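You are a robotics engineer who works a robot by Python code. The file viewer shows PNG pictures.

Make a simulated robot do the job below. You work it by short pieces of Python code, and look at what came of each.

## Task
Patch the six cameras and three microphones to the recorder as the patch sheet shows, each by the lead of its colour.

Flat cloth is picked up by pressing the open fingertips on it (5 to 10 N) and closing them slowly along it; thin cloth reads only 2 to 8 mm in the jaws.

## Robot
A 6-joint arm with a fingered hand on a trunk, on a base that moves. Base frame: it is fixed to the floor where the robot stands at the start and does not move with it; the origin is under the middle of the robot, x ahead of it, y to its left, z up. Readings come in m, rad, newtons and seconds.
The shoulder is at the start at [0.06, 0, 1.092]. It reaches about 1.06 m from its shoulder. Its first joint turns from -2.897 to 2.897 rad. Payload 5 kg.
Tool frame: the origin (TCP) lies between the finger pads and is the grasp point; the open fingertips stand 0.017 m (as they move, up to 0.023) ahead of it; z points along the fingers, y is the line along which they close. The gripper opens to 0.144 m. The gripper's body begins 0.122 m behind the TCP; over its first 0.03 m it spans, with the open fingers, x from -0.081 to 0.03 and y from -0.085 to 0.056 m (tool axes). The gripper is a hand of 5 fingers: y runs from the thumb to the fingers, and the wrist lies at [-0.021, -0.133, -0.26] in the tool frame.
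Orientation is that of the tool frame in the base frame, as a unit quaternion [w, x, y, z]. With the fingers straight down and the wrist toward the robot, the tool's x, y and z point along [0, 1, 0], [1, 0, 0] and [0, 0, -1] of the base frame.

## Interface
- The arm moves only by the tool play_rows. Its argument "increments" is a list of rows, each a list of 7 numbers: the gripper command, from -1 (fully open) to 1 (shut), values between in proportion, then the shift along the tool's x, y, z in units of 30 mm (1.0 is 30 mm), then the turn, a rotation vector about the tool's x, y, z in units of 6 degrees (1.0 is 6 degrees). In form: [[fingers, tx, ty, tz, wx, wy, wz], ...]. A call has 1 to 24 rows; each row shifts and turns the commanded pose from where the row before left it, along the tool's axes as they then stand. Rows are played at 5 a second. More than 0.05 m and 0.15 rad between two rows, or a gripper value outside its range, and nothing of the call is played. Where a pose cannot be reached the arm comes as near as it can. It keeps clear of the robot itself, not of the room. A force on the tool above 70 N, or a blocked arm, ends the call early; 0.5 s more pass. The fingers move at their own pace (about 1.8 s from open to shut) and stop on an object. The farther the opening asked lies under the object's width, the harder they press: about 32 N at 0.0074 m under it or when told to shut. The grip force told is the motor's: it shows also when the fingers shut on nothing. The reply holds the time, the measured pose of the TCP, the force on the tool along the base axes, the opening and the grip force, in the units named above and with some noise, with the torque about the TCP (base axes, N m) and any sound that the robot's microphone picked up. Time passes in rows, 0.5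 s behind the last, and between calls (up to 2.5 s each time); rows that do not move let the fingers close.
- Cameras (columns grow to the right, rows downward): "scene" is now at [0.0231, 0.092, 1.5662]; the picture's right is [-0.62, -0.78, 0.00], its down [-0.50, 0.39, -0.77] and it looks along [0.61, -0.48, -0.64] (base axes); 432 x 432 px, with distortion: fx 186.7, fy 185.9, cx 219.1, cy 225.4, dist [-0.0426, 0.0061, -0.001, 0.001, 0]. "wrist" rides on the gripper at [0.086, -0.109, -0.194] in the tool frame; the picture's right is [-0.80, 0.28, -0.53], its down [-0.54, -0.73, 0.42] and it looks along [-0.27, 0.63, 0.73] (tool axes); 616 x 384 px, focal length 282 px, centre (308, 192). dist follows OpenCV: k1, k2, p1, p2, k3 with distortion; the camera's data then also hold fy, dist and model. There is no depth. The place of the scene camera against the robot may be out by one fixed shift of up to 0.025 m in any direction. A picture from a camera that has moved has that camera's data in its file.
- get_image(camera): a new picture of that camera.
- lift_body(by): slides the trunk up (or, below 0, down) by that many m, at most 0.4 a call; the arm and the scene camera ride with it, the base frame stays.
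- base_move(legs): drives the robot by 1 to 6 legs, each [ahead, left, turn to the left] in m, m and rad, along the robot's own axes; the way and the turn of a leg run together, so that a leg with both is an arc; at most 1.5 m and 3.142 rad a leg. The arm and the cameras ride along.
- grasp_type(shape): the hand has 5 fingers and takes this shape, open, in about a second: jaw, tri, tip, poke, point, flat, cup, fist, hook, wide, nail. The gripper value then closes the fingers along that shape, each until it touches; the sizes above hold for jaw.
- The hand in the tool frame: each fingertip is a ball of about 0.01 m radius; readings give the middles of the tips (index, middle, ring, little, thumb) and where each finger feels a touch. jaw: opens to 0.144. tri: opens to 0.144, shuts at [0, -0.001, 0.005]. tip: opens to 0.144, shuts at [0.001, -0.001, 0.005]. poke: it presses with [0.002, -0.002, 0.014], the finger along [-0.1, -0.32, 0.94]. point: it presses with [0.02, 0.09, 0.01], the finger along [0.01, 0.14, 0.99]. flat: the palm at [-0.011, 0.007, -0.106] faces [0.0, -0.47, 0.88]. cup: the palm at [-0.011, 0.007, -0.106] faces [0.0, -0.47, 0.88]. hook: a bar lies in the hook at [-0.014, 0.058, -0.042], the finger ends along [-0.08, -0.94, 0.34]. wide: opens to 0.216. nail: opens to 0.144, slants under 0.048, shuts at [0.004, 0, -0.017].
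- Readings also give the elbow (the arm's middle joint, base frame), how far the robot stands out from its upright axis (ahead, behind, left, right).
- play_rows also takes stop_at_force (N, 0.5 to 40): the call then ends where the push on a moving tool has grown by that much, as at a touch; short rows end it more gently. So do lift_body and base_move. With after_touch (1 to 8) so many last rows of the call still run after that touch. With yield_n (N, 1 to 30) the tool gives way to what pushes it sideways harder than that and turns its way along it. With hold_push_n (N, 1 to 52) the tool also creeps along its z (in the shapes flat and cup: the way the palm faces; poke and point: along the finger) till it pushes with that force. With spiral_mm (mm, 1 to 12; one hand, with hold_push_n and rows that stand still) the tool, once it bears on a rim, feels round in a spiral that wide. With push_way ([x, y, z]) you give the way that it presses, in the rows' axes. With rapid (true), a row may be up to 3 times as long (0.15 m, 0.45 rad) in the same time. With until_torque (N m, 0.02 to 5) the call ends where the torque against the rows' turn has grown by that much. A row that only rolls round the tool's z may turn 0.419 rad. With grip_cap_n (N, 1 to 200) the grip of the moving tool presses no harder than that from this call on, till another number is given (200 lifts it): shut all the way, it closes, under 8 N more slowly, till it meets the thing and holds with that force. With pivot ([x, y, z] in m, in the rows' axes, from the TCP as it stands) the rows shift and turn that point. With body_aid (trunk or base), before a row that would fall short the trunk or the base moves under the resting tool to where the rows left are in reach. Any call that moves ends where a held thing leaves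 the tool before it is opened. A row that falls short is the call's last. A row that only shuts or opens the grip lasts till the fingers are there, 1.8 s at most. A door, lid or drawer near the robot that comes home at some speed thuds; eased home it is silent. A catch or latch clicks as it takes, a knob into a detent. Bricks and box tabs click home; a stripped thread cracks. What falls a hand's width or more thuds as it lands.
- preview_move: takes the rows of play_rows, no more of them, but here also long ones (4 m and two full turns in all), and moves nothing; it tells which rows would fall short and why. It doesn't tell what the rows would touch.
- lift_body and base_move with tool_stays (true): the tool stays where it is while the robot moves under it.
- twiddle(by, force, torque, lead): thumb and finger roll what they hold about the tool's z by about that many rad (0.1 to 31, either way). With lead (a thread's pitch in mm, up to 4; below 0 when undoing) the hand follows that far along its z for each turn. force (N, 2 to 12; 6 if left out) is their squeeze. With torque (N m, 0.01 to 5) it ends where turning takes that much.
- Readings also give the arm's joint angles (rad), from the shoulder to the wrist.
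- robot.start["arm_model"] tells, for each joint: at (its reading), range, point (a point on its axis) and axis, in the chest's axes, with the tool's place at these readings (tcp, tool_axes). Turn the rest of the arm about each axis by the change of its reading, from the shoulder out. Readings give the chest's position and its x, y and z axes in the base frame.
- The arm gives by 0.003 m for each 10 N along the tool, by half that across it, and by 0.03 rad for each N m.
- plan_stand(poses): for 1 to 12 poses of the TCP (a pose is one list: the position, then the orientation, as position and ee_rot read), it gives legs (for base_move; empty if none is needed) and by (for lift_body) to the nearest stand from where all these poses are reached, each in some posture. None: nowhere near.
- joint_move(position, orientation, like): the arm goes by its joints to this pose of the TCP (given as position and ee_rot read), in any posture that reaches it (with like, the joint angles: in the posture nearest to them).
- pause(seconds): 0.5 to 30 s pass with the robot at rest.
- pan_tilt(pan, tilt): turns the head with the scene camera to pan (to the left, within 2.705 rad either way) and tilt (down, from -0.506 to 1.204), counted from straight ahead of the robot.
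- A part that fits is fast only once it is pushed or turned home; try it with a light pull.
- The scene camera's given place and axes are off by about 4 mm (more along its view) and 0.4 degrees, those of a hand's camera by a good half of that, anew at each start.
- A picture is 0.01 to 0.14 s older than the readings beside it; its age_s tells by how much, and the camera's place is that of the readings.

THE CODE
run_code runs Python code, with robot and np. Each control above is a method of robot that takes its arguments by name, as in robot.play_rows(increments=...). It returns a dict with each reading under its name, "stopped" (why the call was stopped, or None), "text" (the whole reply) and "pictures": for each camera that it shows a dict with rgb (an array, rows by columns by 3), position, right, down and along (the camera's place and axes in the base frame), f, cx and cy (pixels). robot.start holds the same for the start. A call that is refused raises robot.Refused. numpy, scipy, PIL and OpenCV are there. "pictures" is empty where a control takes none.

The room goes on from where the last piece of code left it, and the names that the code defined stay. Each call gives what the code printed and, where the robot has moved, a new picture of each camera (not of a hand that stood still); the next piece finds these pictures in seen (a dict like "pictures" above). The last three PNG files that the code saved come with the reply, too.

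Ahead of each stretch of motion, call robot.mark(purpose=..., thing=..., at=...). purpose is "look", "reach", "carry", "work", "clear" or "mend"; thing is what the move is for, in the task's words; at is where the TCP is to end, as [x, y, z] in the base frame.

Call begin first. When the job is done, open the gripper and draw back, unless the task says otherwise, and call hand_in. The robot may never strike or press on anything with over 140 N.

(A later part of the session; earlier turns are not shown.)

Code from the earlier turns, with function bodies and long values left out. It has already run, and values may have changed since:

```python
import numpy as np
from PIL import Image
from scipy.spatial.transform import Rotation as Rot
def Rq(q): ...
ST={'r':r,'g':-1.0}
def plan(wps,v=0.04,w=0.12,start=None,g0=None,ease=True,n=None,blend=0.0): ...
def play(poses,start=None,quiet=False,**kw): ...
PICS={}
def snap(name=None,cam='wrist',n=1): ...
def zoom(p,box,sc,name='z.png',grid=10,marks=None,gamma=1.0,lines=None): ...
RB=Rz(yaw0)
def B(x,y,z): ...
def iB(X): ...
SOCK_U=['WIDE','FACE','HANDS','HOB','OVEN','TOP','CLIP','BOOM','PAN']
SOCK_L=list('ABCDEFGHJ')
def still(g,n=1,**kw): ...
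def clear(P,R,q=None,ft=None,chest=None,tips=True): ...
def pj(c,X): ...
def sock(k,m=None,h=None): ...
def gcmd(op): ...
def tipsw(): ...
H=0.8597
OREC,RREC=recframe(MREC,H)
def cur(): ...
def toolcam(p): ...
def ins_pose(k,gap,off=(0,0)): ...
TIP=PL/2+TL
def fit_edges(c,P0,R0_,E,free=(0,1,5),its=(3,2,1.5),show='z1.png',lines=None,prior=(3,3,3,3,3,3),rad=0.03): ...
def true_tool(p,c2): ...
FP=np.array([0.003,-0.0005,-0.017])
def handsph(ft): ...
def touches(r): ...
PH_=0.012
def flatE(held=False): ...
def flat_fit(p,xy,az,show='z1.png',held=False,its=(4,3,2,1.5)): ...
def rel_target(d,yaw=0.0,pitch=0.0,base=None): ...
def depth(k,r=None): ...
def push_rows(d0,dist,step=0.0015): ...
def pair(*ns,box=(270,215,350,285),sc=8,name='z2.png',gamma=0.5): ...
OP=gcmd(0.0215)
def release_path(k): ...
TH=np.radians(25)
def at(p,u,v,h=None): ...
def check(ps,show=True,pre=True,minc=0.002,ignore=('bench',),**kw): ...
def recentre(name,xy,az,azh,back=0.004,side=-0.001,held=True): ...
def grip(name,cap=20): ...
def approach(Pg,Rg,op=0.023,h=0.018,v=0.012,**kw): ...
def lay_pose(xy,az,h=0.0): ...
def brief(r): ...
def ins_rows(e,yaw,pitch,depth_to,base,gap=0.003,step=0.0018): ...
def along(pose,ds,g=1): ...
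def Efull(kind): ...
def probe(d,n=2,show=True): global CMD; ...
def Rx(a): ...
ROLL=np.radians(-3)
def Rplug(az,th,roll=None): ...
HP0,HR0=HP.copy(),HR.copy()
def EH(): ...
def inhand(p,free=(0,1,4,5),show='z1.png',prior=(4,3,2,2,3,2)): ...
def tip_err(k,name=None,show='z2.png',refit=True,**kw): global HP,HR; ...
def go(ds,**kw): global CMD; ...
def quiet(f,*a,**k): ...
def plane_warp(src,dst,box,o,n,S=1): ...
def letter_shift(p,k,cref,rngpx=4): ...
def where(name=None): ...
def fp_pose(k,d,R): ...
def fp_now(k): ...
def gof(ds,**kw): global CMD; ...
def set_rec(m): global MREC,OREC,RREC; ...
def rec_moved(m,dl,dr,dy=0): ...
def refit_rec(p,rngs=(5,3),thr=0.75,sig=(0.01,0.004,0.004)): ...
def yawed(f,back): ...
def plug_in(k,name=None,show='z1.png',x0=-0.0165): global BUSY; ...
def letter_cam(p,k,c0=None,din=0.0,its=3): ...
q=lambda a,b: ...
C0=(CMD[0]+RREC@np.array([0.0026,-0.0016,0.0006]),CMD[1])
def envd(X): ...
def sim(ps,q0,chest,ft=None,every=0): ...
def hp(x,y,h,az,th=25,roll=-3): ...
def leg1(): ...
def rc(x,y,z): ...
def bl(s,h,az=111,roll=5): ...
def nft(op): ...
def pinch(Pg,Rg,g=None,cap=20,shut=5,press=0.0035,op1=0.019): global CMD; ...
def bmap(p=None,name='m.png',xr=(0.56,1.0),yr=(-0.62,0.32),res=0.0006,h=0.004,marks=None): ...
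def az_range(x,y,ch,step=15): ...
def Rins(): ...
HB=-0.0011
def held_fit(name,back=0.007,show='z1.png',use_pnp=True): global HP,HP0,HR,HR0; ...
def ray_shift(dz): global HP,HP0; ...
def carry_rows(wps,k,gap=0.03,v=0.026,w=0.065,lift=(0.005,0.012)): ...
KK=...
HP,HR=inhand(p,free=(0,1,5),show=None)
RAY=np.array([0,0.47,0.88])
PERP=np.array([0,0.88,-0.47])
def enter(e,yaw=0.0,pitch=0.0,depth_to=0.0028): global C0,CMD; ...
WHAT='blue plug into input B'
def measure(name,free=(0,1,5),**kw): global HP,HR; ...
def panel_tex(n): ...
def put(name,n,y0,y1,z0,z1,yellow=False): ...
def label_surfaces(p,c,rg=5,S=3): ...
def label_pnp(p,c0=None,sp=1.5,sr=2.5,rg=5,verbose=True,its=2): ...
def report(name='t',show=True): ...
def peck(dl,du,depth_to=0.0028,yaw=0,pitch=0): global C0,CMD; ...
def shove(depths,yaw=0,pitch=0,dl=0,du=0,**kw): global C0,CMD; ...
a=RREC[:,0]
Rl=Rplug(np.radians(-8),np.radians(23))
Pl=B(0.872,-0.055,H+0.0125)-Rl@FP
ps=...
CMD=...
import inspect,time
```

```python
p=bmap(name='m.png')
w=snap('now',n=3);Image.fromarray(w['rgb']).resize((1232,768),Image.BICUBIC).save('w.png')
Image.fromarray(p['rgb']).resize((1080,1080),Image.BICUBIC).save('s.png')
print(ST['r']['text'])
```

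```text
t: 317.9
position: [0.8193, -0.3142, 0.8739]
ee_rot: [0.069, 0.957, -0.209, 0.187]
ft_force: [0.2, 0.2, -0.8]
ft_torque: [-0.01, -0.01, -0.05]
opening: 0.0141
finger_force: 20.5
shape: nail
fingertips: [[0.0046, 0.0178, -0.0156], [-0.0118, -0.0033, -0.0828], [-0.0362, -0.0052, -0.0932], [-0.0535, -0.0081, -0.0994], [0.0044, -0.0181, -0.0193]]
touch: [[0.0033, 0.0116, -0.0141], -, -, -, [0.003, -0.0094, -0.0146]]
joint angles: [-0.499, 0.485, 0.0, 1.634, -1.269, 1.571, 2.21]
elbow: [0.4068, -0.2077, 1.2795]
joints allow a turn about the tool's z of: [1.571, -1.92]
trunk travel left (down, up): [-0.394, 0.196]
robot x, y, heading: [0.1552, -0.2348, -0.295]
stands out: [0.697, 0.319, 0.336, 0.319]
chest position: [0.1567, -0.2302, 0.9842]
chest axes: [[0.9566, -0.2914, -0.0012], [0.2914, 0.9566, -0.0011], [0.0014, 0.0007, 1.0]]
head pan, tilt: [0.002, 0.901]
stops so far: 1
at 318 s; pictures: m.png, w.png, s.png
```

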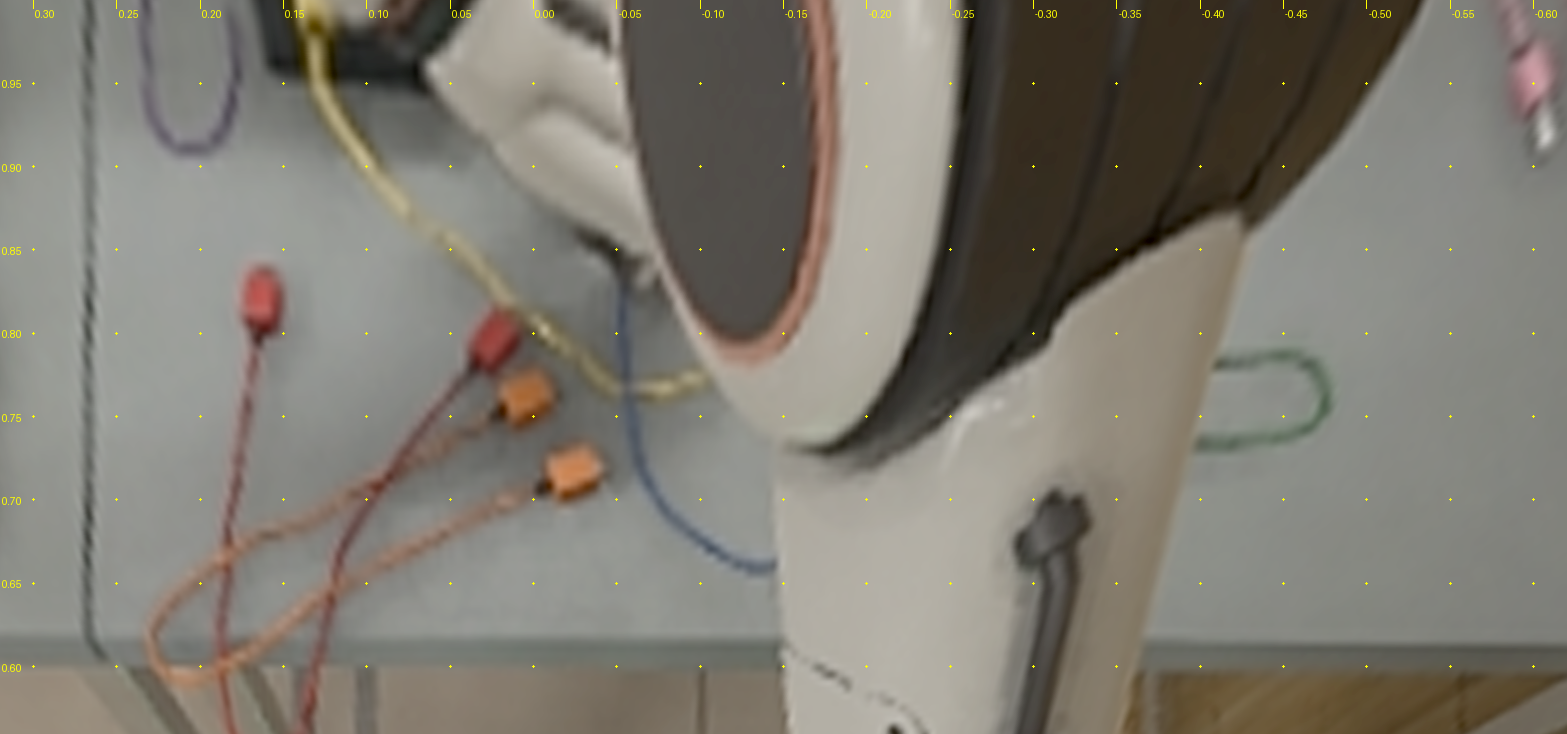

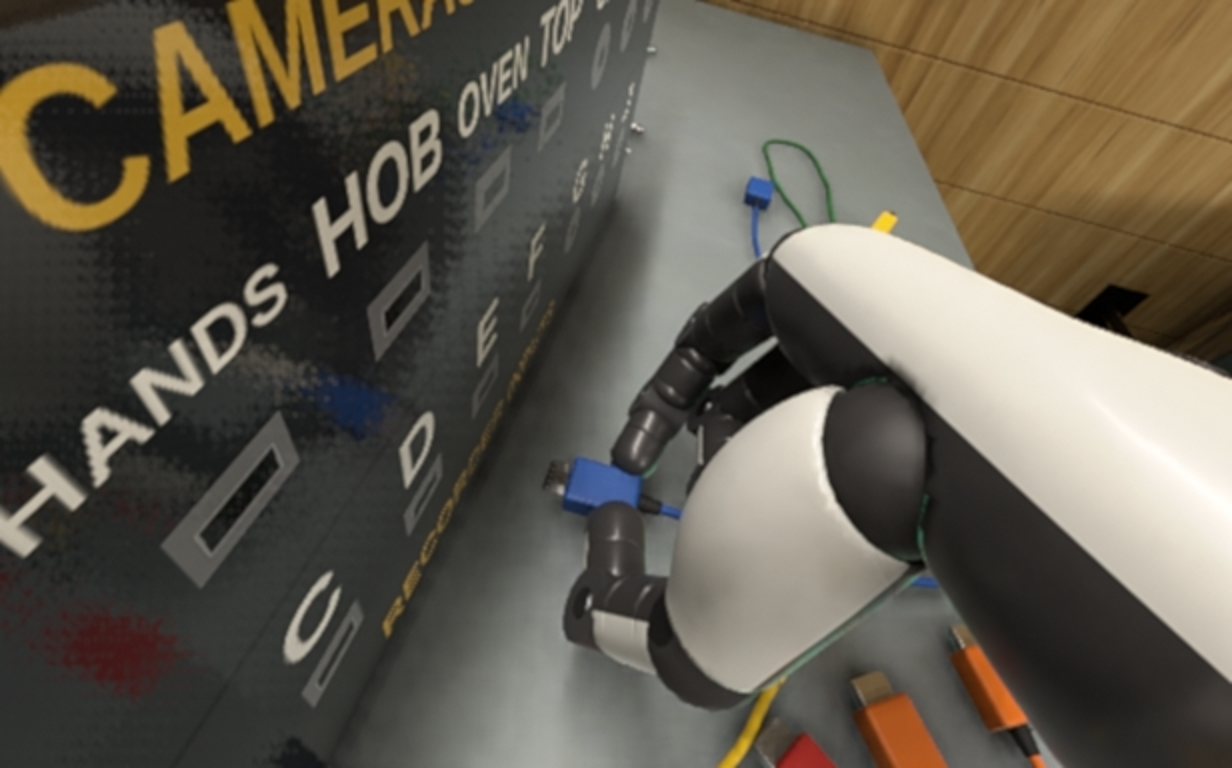

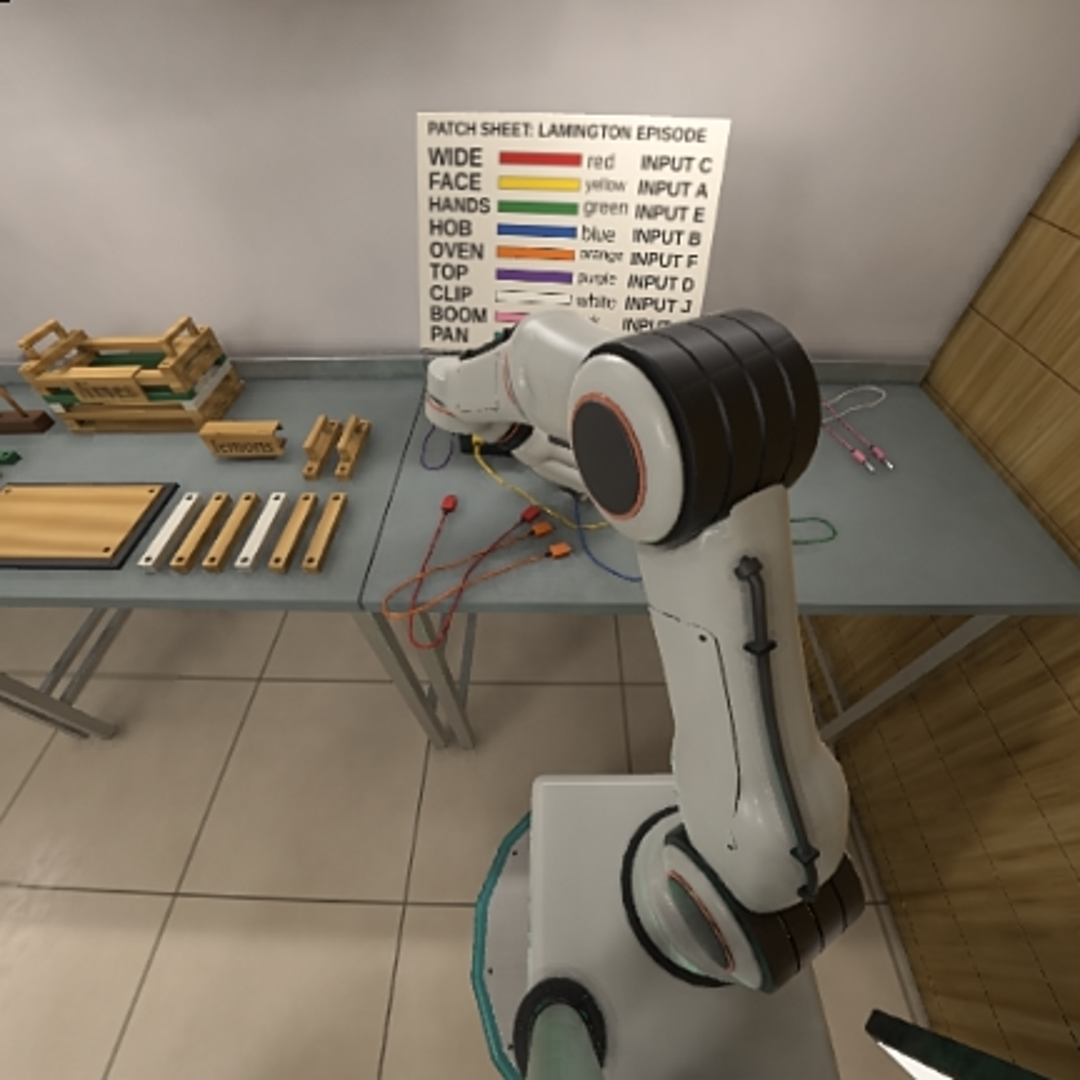

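```python
robot.mark(purpose='mend',thing='blue lead: set plug down to regrip at its rear',at=Pl.tolist())
ps=[(Pl+[0,0,h],Rl,1) for h in (0.014,0.009,0.005,0.002,0.0,-0.0015)]
r=play(ps,start=CMD,stop_at_force=3);CMD=ps[-1][:2] if not r['stopped'] else cur()
print(iB(CMD[0]),tipsw()-[0,0,H])
g=gcmd(0.026)
ps=[(CMD[0],CMD[1],g),(CMD[0]+[0,0,0.002],CMD[1],g)]
r=play(ps,start=CMD);CMD=ps[-1][:2]
pr,azr,(Pg,Rg)=recentre('rb',(0.879,-0.056),np.radians(-1),None)
Image.fromarray(PICS['rb']['rgb']).resize((1232,768),Image.BICUBIC).save('w.png')
```

```text
t:319.8 | position:[0.8216, -0.3154, 0.8565] | ft_force:[0.2, 0.7, 0.7] | ft_torque:[-0.04, -0.01, -0.01] | opening:0.0138 | finger_force:19.7 | joint angles:[-0.501, 0.51, 0.0, 1.642, -1.264, 1.543, 2.248] | stopped: stopped in row 6: the force on the tool changed by as much as was aske | ['touch: [[0.002, 0.0093, -0.0132], -, -, -, [0.0009, -0.0091, -0.015]]']
[ 0.87627889 -0.0579615   0.85652498] [[ 0.8716 -0.0746  0.0139]
 [ 0.8748 -0.0384  0.0135]]
t:321.5 | position:[0.819, -0.3149, 0.8559] | ft_force:[-0.6, 0.1, -0.9] | ft_torque:[-0.02, -0.02, -0.01] | opening:0.0272 | finger_force:0.1 | joint angles:[-0.501, 0.506, 0.0, 1.646, -1.264, 1.546, 2.244] | stopped:  | []
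plug [ 0.8819 -0.0534  0.8657] -9.0 {0: -0.01, 1: -0.02, 2: -0.04, 3: -0.38, 4: -0.92, 5: -0.19}
at 322 s; pictures: scene, wrist, z1.png, w.png
```

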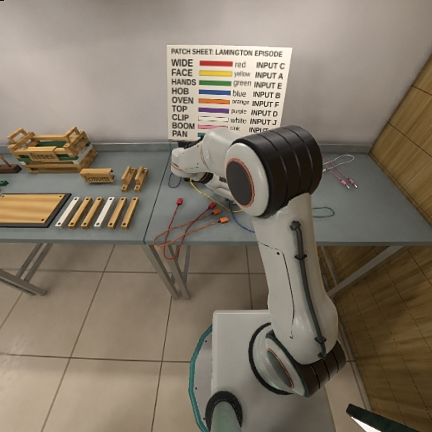

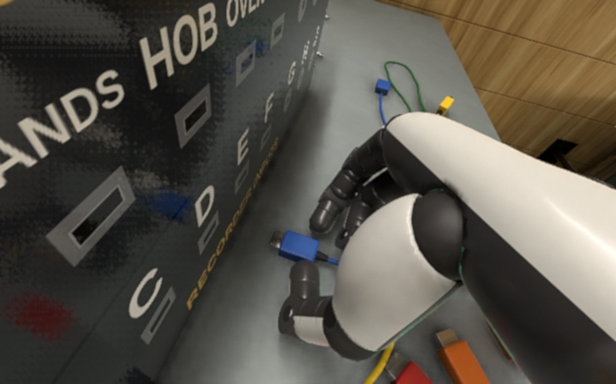

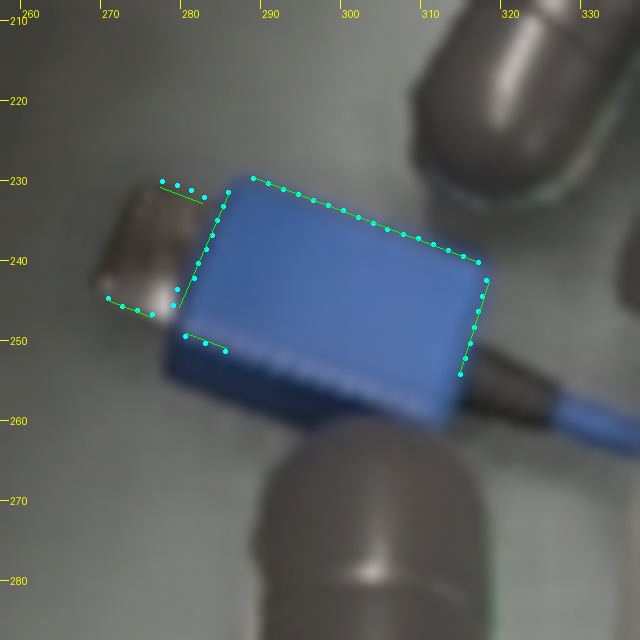

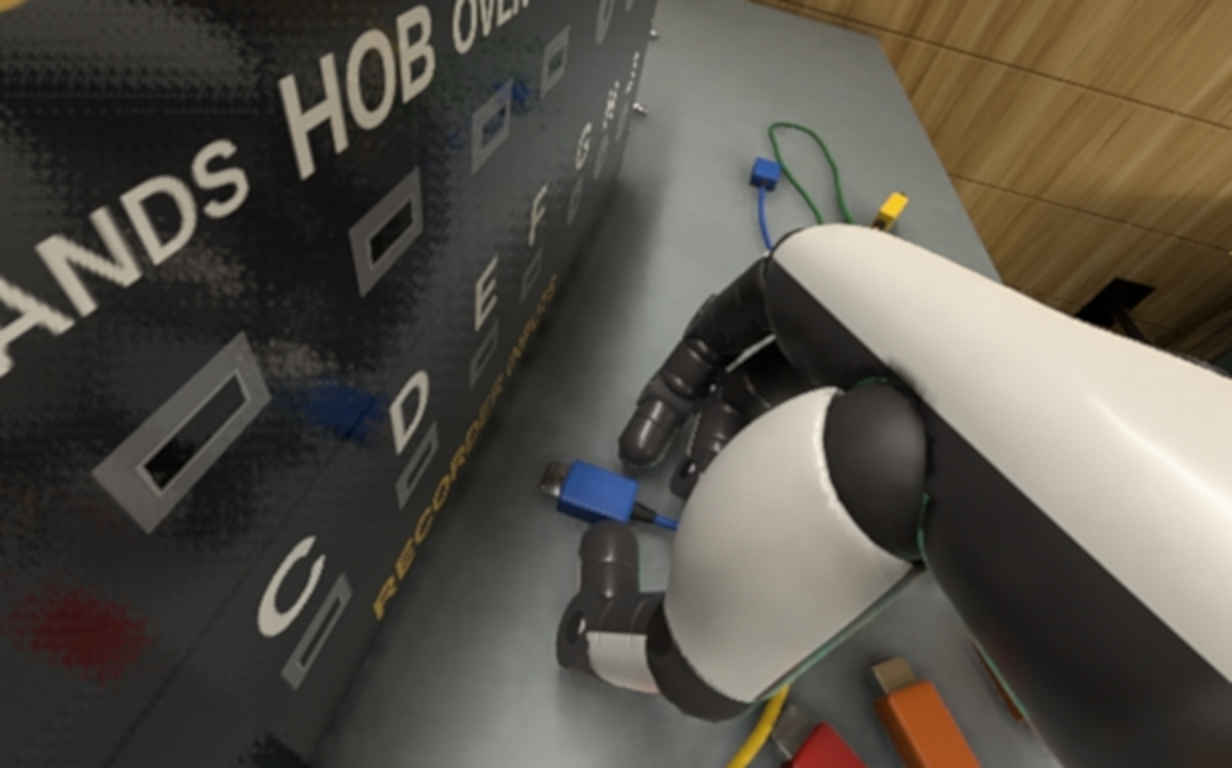

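```python
def skew_pose(p,az,skew=10,back=0.0103,h=0.0125,side=-0.001,th=None):
    u=np.array([np.cos(az),np.sin(az),0]);l=np.array([-u[1],u[0],0]);R=Rplug(az+np.radians(skew),TH if th is None else np.radians(th))
    return B(*(np.array([p[0],p[1],H+h])-back*u+side*l))-R@FP,R
Pg,Rg=skew_pose(pr,azr,th=23)
print(np.round(iB(Pg)-iB(CMD[0]),4),np.round(iB(Pg),4),clear(Pg,Rg,np.array(ST['r']['joint angles'])))
robot.mark(purpose='mend',thing='blue lead: regrip plug at its rear',at=Pg.tolist())
g1=gcmd(0.019)
mid=plan([(Pg+[0,0,0.002],Rg,ST['g'])],v=0.004,w=0.05,start=CMD,ease=False)
ps=mid+[(Pg,Rg,ST['g']),(Pg-[0,0,0.001],Rg,g1),(Pg-[0,0,0.0025],Rg,g1),(Pg-[0,0,0.0035],Rg,g1)]
r=play(ps,start=CMD,stop_at_force=9,grip_cap_n=20);CMD=ps[-1][:2]
p=snap('rb2',n=3);pr2,azr2=flat_fit(p,pr,azr,held=True)
u=np.array([np.cos(azr2),np.sin(azr2),0]);l=np.array([-u[1],u[0],0])
print('tips in plug frame',np.round((tipsw()-pr2)@np.stack([u,l,[0,0,1]],1)*1000,1))
zoom(p,(255,200,345,295),9,'z2.png',gamma=0.6)
```

```text
[-0.0008  0.0038 -0.0031] [ 0.8754 -0.0541  0.8554] {'bench': 0.0020067689833782702, 'lip': 0.34443084078861297, 'wall': 0.343621884315672, 'rwall': 0.6104111693646288, 'rec': 0.044788170056760016, 'sheet': 0.04271210713438589, 'kit': 0.21707377583583337, 'panel': 0.32217454797961725, 'strip': 0.6000487511782997}
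t:324.2 | position:[0.8187, -0.309, 0.8551] | ft_force:[-1.2, 0.2, 4.9] | ft_torque:[0.11, 0.01, 0.01] | opening:0.0193 | finger_force:3.1 | joint angles:[-0.501, 0.435, 0.0, 1.766, -1.276, 1.368, 2.271] | stopped:  | ['touch: [[0.0048, 0.0102, -0.0164], -, -, -, [-0.0001, -0.0157, -0.0131]]']
plug [ 0.881  -0.0531  0.8657] -7.9 {0: 0.01, 1: 0.02, 2: -0.08, 3: -0.33, 4: -0.39, 5: -1.18}
tips in plug frame [[ -7.1 -19.9   6.4]
 [-13.7  16.1   6.4]]
at 324 s; pictures: scene, wrist, z1.png, z2.png
```

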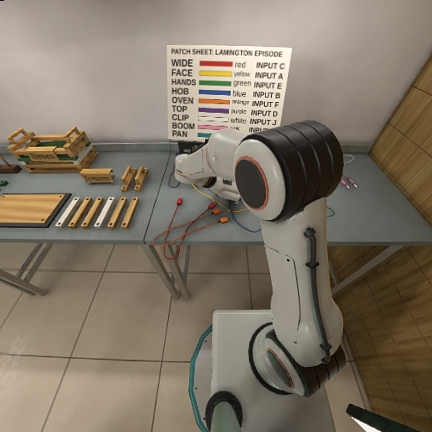

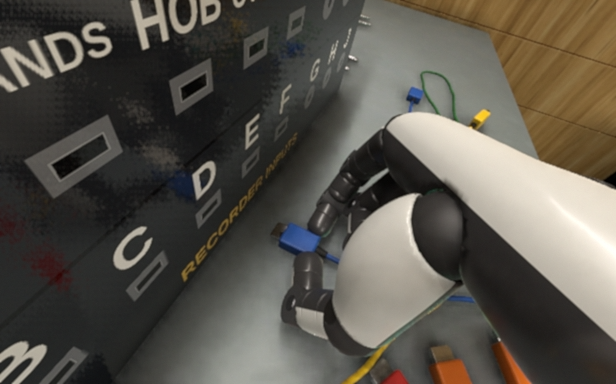

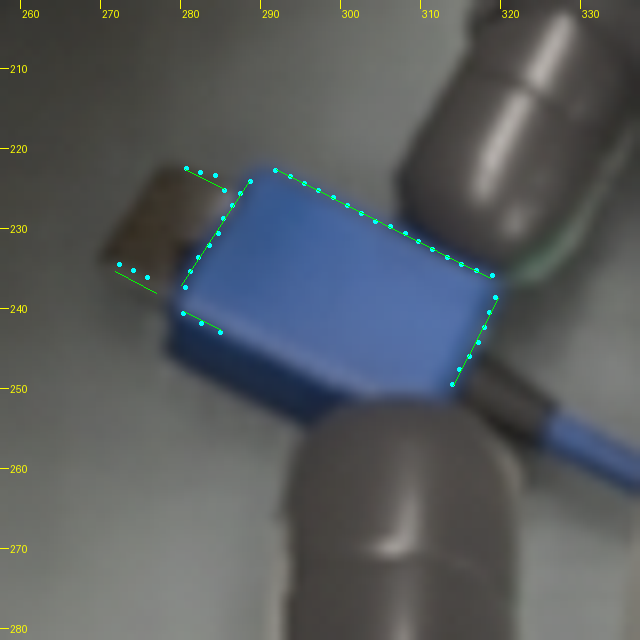

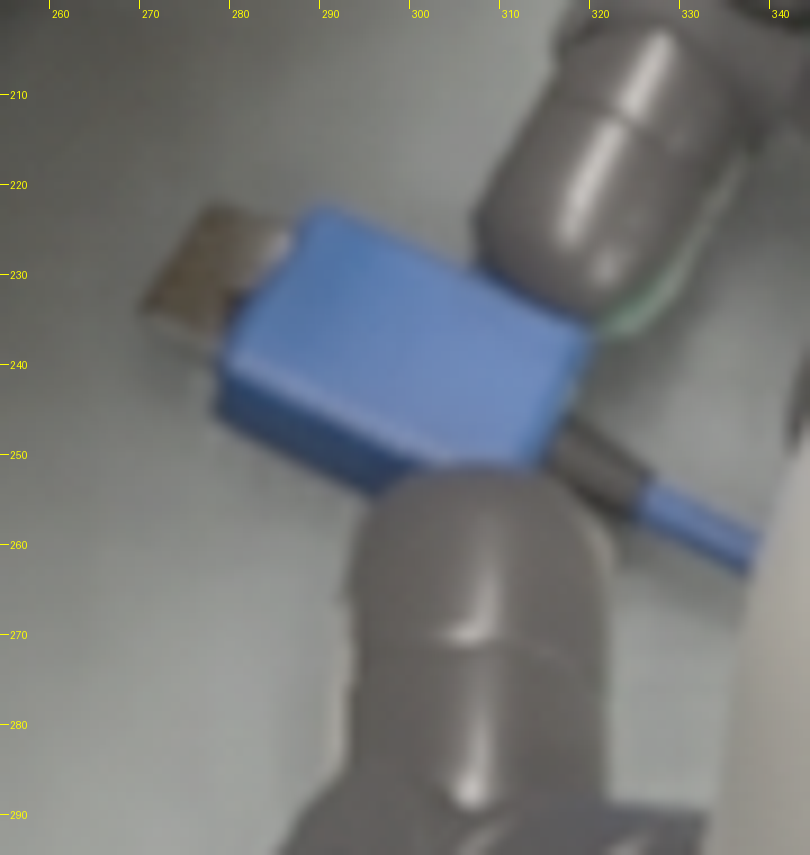

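```python
r=still(1.0,5);touches(r);print('tips',(tipsw()-[0,0,H])[:,2],'tool',r['fingertips'][0],r['fingertips'][4])
p=held_fit('rb3',back=0.010)
zoom(p,(255,200,345,295),9,'z2.png',gamma=0.6)
```

```text
t:325.5 | position:[0.8206, -0.3092, 0.854] | ft_force:[-0.7, 2.0, 4.8] | mean force:[-0.46, 0.74, 5.48] | ft_torque:[0.12, 0.0, -0.02] | opening:0.0174 | finger_force:19.8 | joint angles:[-0.503, 0.435, 0.0, 1.766, -1.276, 1.368, 2.269] | stopped:  | ['touch: [[0.003, 0.011, -0.015], -, -, -, [0.0013, -0.0114, -0.0137]]']
touch world [[0.8723, -0.0632, 0.0098], None, None, None, [0.8708, -0.0409, 0.0068]]
tips [0.012  0.0127] tool [0.0042, 0.0179, -0.016] [0.0036, -0.0177, -0.0189]
held [11.79 -1.33 -6.43] [ -0.   -0.  -10.7] {0: 0.01, 1: 0.09, 2: -0.08, 3: -0.19, 4: -0.68, 5: 0.51, 6: 0.46} finger mid [ 0.6 -0.6  0.8]
at 326 s; pictures: scene, wrist, z1.png, z2.png
```

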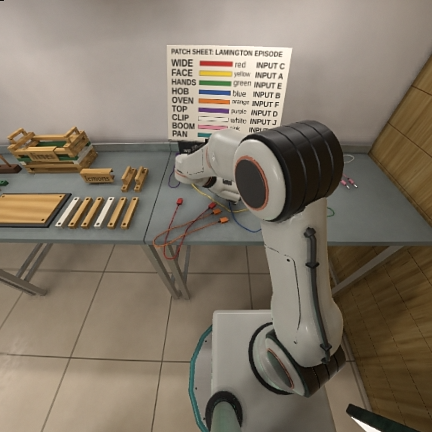

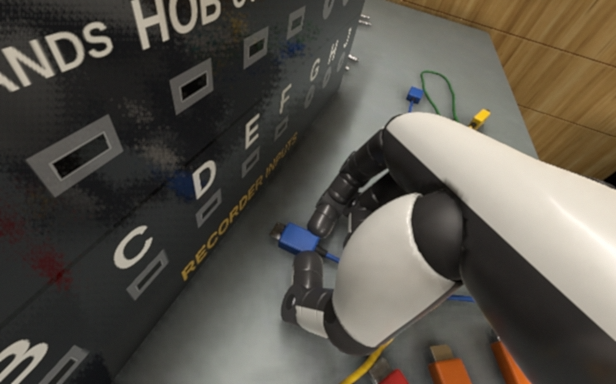

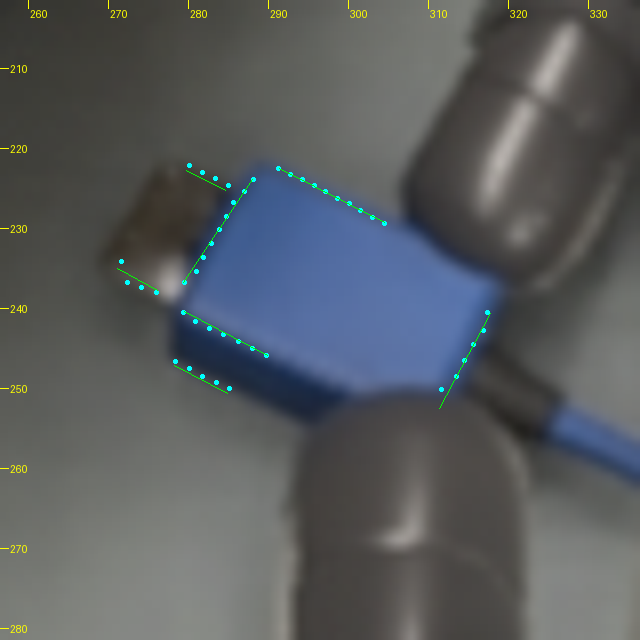

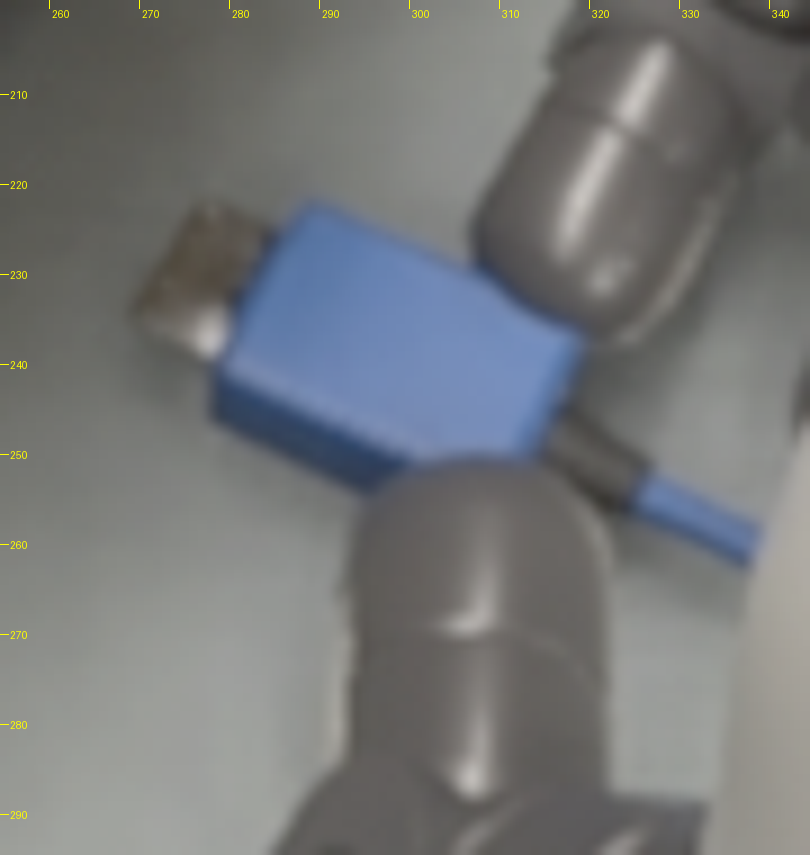

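```python
ray_shift(-0.0007)
def aim(name='aim',show=True,free=(0,1,5)):
    """tip error (in,left,up) from one wrist picture; also refits the plug in the hand"""
    global HP,HR
    p=snap(name,n=8)
    Pn,Rn,info=fit_edges(toolcam(p),HP0,HR0,EH(),free=free,show=None,its=(3,2,1.5),prior=(4,3,2,2,3,5))
    HP,HR=Pn,Rn
    c=label_pnp(p);Pt,Rt=true_tool(p,c);e=RREC.T@(Pt+Rt@(HP+HR[:,0]*TIP)-sock(KK));ang=np.degrees(Rot.from_matrix(RREC.T@Rt@HR).as_rotvec())
    r=ST['r'];Pw,Rw=cur();P2,R2=np.array(r['position']),Rq(r['ee_rot']);t=HP+HR[:,0]*TIP;er=RREC.T@((P2+R2@t+Pw+Rw@t)/2-sock(KK))
    print('in hand',np.round(HR0.T@(HP-HP0)*1000,1),np.round(np.degrees(Rot.from_matrix(HR0.T@HR).as_rotvec()),1),info)
    print('tip',np.round(e*1000,1),'ang',np.round(ang,1),'| by reading',np.round(er*1000,1),'F',r['ft_force'])
    if show:
        X=sock(KK);q=lambda a,b:pj(c,X+RREC@np.array([0,a,b]))[0]
        sl=[[q(-a,-b),q(a,-b),q(a,b),q(-a,b),q(-a,-b)] for a,b in((.0074,.0027),(.0117,.0068))]
        zoom(c,(205,185,345,295),7,'z2.png',gamma=0.55,lines=sl+[pj(c,Pt+(HP+np.array([e_[0],e_[1]])*1e-3@HR.T)@Rt.T) for e_ in EH()])
    return e,ang
Pi,Ri=ins_pose('B',0.010)
P0,R0=CMD
ps=[(P0+[0,0,h],R0,1) for h in (0.005,0.012)]
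ps+=plan([(P0+[0,0,0.04]+B(-0.005,0.01,0),R0,1),(Pi-RREC[:,0]*0.022+RREC[:,1]*-0.02+[0,0,0.012],Ri,1),(Pi-RREC[:,0]*0.008+[0,0,0.002],Ri,1),(Pi,Ri,1)],v=0.02,w=0.06,start=ps[-1][:2],g0=1,blend=1.0)
if check(ps):
    robot.mark(purpose='carry',thing='blue lead to input B',at=Pi.tolist())
    r=play(ps,start=CMD);CMD=ps[-1][:2]
    e,ang=aim()
```

```text
held now [11.9  0.5 -7.1]
12 rows; ikerr 0.0 max dq 0.06 end q [-0.65  0.62  1.34 -1.3   1.67  2.03] {'bench': (0.004, 0), 'rec': (0.03, 11), 'sheet': (0.043, 0)}
t:328.3 | position:[0.8883, -0.198, 0.906] | ft_force:[0.4, -0.5, -0.2] | ft_torque:[0.04, 0.0, 0.01] | opening:0.0166 | finger_force:20.0 | joint angles:[-0.653, 0.607, 0.0, 1.358, -1.3, 1.662, 2.037] | stopped:  | ['touch: [[0.0032, 0.0115, -0.0134], -, -, -, [0.0021, -0.0089, -0.0159]]']
labels WIDE:0.95 FACE:0.97 HANDS:0.94 HOB:0.93 OVEN:0.90 TOP:0.91 CLIP:0.88 BOOM:0.90 A:0.97 B:0.97 C:0.98 D:0.94 E:0.94 F:0.96 G:0.96 H:0.94 J:0.84 SET:0.97 CAM:0.94 | shift [1.5 0.2 0.1] rot [-2.   0.6 -1.2]
in hand [-0.3  0.3  0. ] [0. 0. 3.] {0: -0.06, 1: 0.22, 2: -0.21, 3: -0.01, 4: 0.03, 5: 0.11, 6: 0.61}
tip [-11.4   0.1   2.1] ang [-0.   0.   2.8] | by reading [-11.7   0.    1.8] F [0.4, -0.5, -0.2]
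at 328 s; pictures: scene, wrist, z2.png
```

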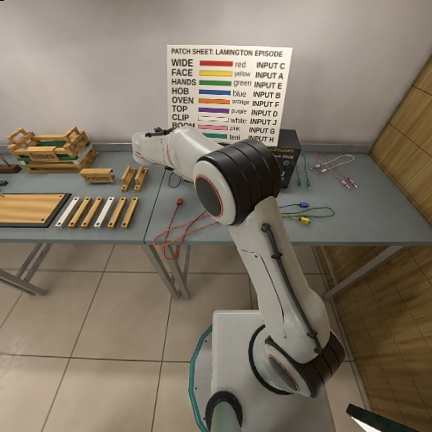

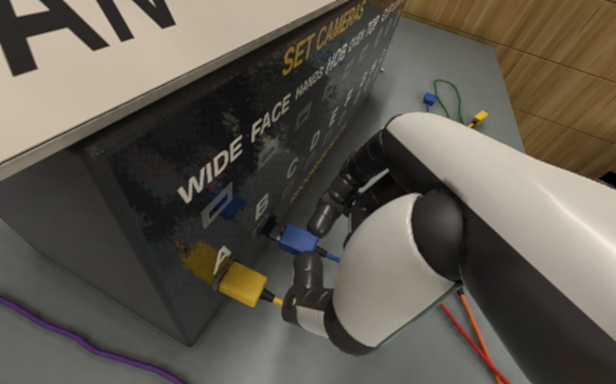

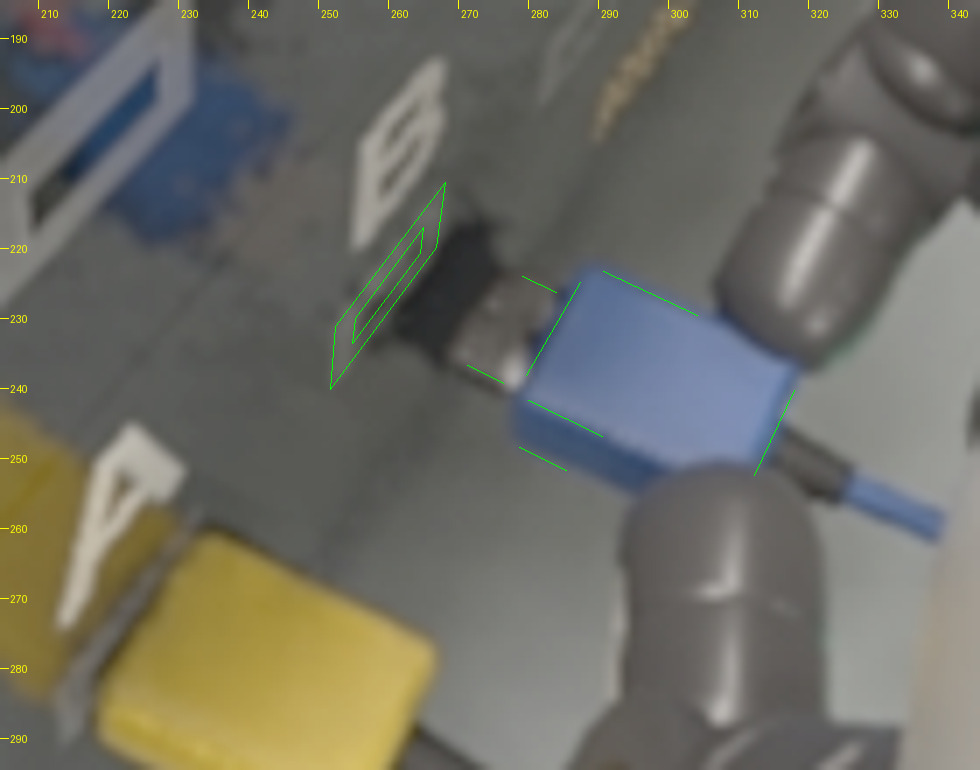

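```python
o=enter(e,yaw=np.radians(-1.5))
```

```text
F [-5.1 -2.1  1.1] tip [ 1.2  4.5 -1.3] FP [-33.1   0.3   5.8] | slip [-0.2  0.9 -0. ] 5.0 | FP read [-33.7   0.6   5.4] 20.2 ['touch: [[0.0026, 0.0107, -0.0142], -, -, -, [-0.0002, -0.0089, -0.0144]]']
at 330 s; pictures: scene, wrist, z1.png
```

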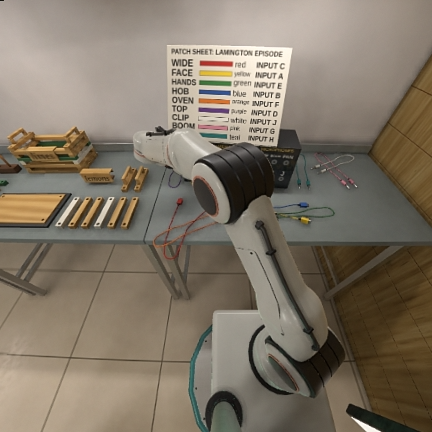

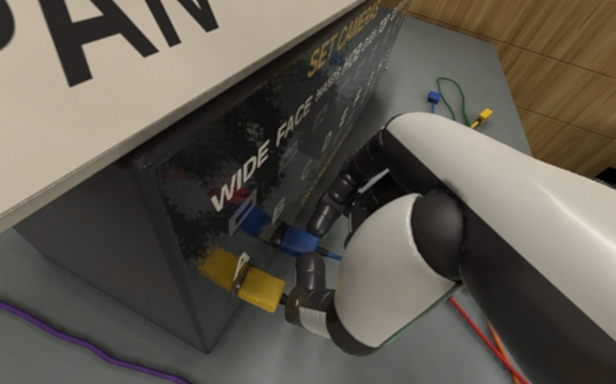

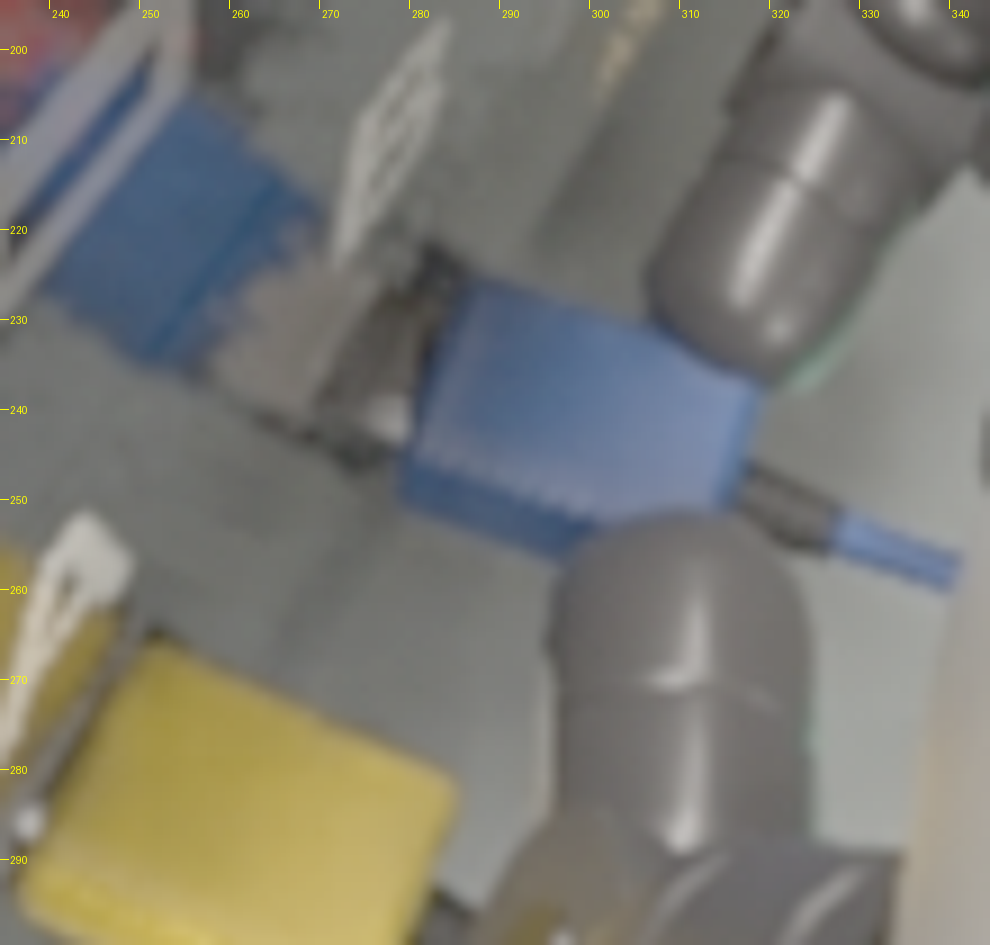

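```python
r=ST['r'];print(r['text'])
P,R=cur();F=np.array(r.get('mean force',r['ft_force']));T=np.array(r['ft_torque'])
print(RREC.T@F,RREC.T@T,'TCP',RREC.T@(P-sock('B'))*1000)
print('pred tip',RREC.T@np.cross(sock('B')-P,F),'pred A',RREC.T@np.cross(sock('A')-RREC[:,0]*0.035-P,F))
zoom(PICS['t'],(225,200,345,345),7,'z2.png',gamma=0.55)
```

```text
t: 330.2
position: [0.8999, -0.2004, 0.9032]
ee_rot: [0.049, 0.971, -0.122, 0.198]
ft_force: [-5.8, 1.0, 0.3]
mean force: [-5.48, 0.03, 1.12]
ft_torque: [-0.01, -0.11, 0.03]
opening: 0.0149
finger_force: 20.2
shape: nail
fingertips: [[0.0039, 0.0182, -0.0158], [-0.012, -0.0024, -0.0826], [-0.0351, -0.0063, -0.0932], [-0.0525, -0.008, -0.0998], [0.0008, -0.018, -0.0184]]
touch: [[0.0026, 0.0107, -0.0142], -, -, -, [-0.0002, -0.0089, -0.0144]]
joint angles: [-0.641, 0.653, 0.0, 1.293, -1.306, 1.684, 2.019]
elbow: [0.445, -0.1626, 1.2421]
joints allow a turn about the tool's z of: [1.745, -1.92]
trunk travel left (down, up): [-0.394, 0.196]
robot x, y, heading: [0.1551, -0.2347, -0.295]
stands out: [0.715, 0.319, 0.449, 0.319]
chest position: [0.1563, -0.2298, 0.9842]
chest axes: [[0.9566, -0.2914, -0.0008], [0.2914, 0.9566, -0.0014], [0.0012, 0.0011, 1.0]]
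head pan, tilt: [0.002, 0.901]
stops so far: 1
[-5.0505135  -2.12687879  1.12      ] [ 0.03405178 -0.10507367  0.03      ] TCP [-29.34764907  -0.45777788 -11.64529152]
pred tip [ 0.02528083 -0.09168407 -0.06010688] pred A [ 0.07936636 -0.05248407  0.25822644]
at 330 s; pictures: z2.png
```

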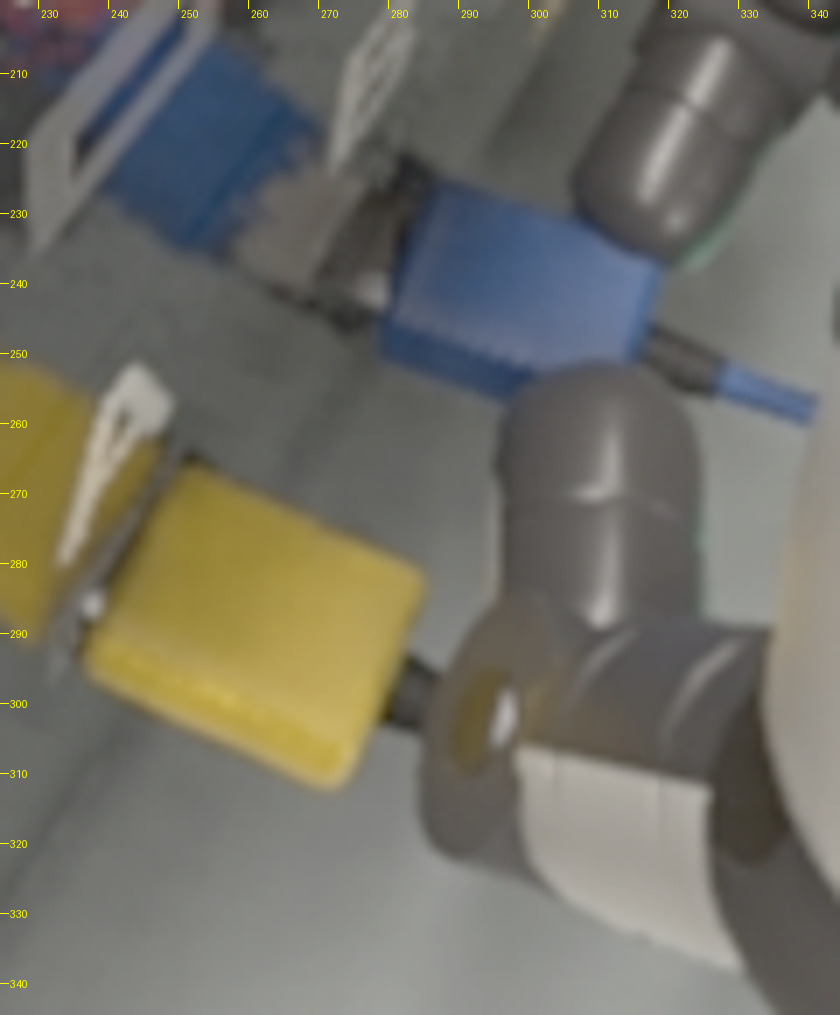

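```python
a=RREC[:,0]
ps=[(C0[0]-a*0.0005,C0[1],1),(C0[0]-a*0.003+RREC@np.array([0,-0.001,0.0007]),C0[1],1)]
robot.mark(purpose='mend',thing=WHAT,at=ps[-1][0].tolist())
r=play(ps,start=CMD);CMD=ps[-1][:2];print(r['fingertips'][0],r['fingertips'][4])
e,ang=aim()
```

```text
t:331.0 | position:[0.8965, -0.201, 0.9035] | ft_force:[0.7, -0.6, 1.1] | ft_torque:[-0.01, 0.0, -0.01] | opening:0.0148 | finger_force:19.8 | joint angles:[-0.644, 0.644, 0.0, 1.306, -1.307, 1.691, 2.023] | stopped:  | ['touch: [[0.0031, 0.0112, -0.0139], -, -, -, [0.0003, -0.0094, -0.0147]]']
[0.0039, 0.0182, -0.0158] [0.0025, -0.0186, -0.0186]
labels WIDE:0.95 FACE:0.96 HANDS:0.90 HOB:0.92 OVEN:0.88 TOP:0.91 CLIP:0.86 BOOM:0.88 A:0.96 C:0.97 D:0.94 E:0.95 F:0.94 G:0.95 H:0.91 J:0.64 SET:0.96 CAM:0.93 | shift [-0.9 -3.  -1.1] rot [-0.9 -2.2 -3.2]
in hand [-1.1  1.7  0. ] [-0.   0.   6.9] {0: 0.01, 1: 0.14, 2: -0.13, 3: -0.31, 4: -0.23, 5: 0.69, 6: 0.52}
tip [-2.9  2.6 -0. ] ang [-0.  -0.1  5.5] | by reading [-2.6  4.2  0.1] F [0.7, -0.6, 1.1]
at 331 s; pictures: scene, wrist, z2.png
```

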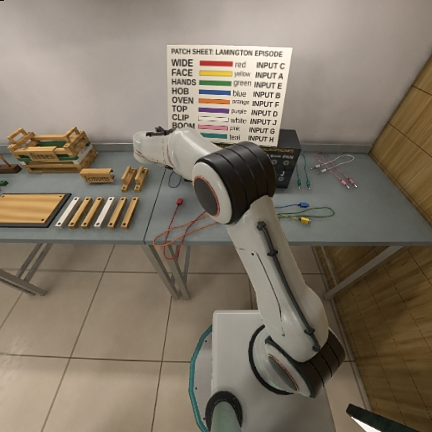

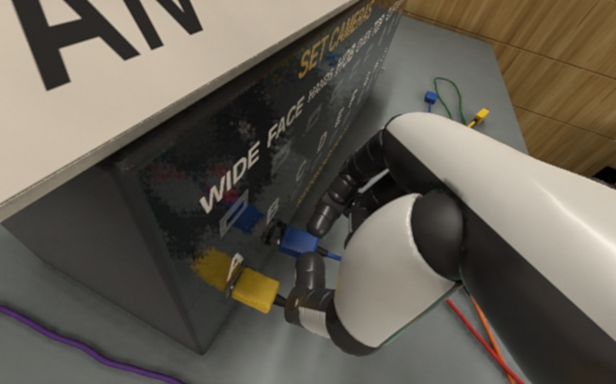

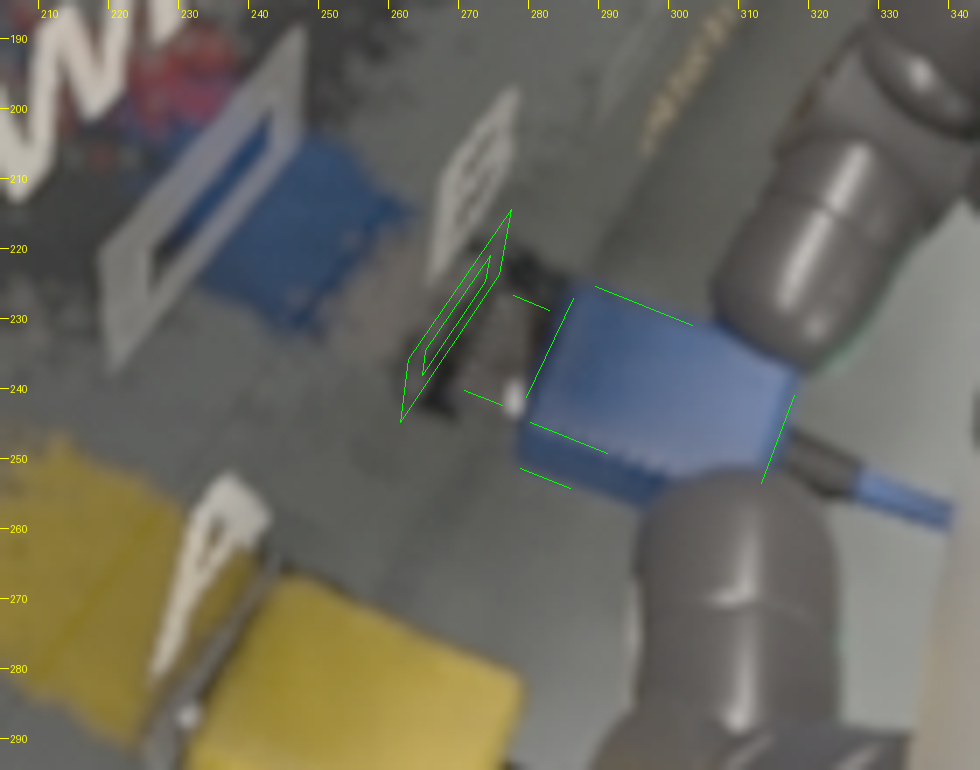

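```python
def nudge(d,yaw=0,pitch=0,n=2,hold=0):
    global CMD
    base=CMD;ps=[(*rel_target(np.array(d)*1e-3*f,np.radians(yaw)*f,np.radians(pitch)*f,base),1) for f in np.arange(1,n+1)/n]
    ps+=[ps[-1]]*hold
    r=play(ps,start=CMD,quiet=True);CMD=ps[-1][:2];return r
robot.mark(purpose='work',thing=WHAT,at=CMD[0].tolist())
nudge([1.0,-2.9,0.1],yaw=-2.5)
e,ang=aim()
```

```text
labels WIDE:0.95 FACE:0.96 HANDS:0.89 HOB:0.94 OVEN:0.86 TOP:0.86 CLIP:0.85 A:0.97 C:0.96 D:0.94 E:0.95 F:0.94 G:0.89 H:0.91 SET:0.95 CAM:0.92 | shift [ 1.2 -0.  -1. ] rot [ 1.8 -1.7 -3.6]
in hand [-1.1  2.2 -0. ] [-0.  0.  2.] {0: 0.14, 1: 0.03, 2: -0.25, 3: -0.65, 4: -1.15, 5: -1.69, 6: 0.12}
tip [-3.  -1.3 -1.1] ang [ 0.2  0.1 -1.8] | by reading [-3.4 -0.9 -0.9] F [1.0, 0.4, 0.2]
at 332 s; pictures: scene, wrist, z2.png
```

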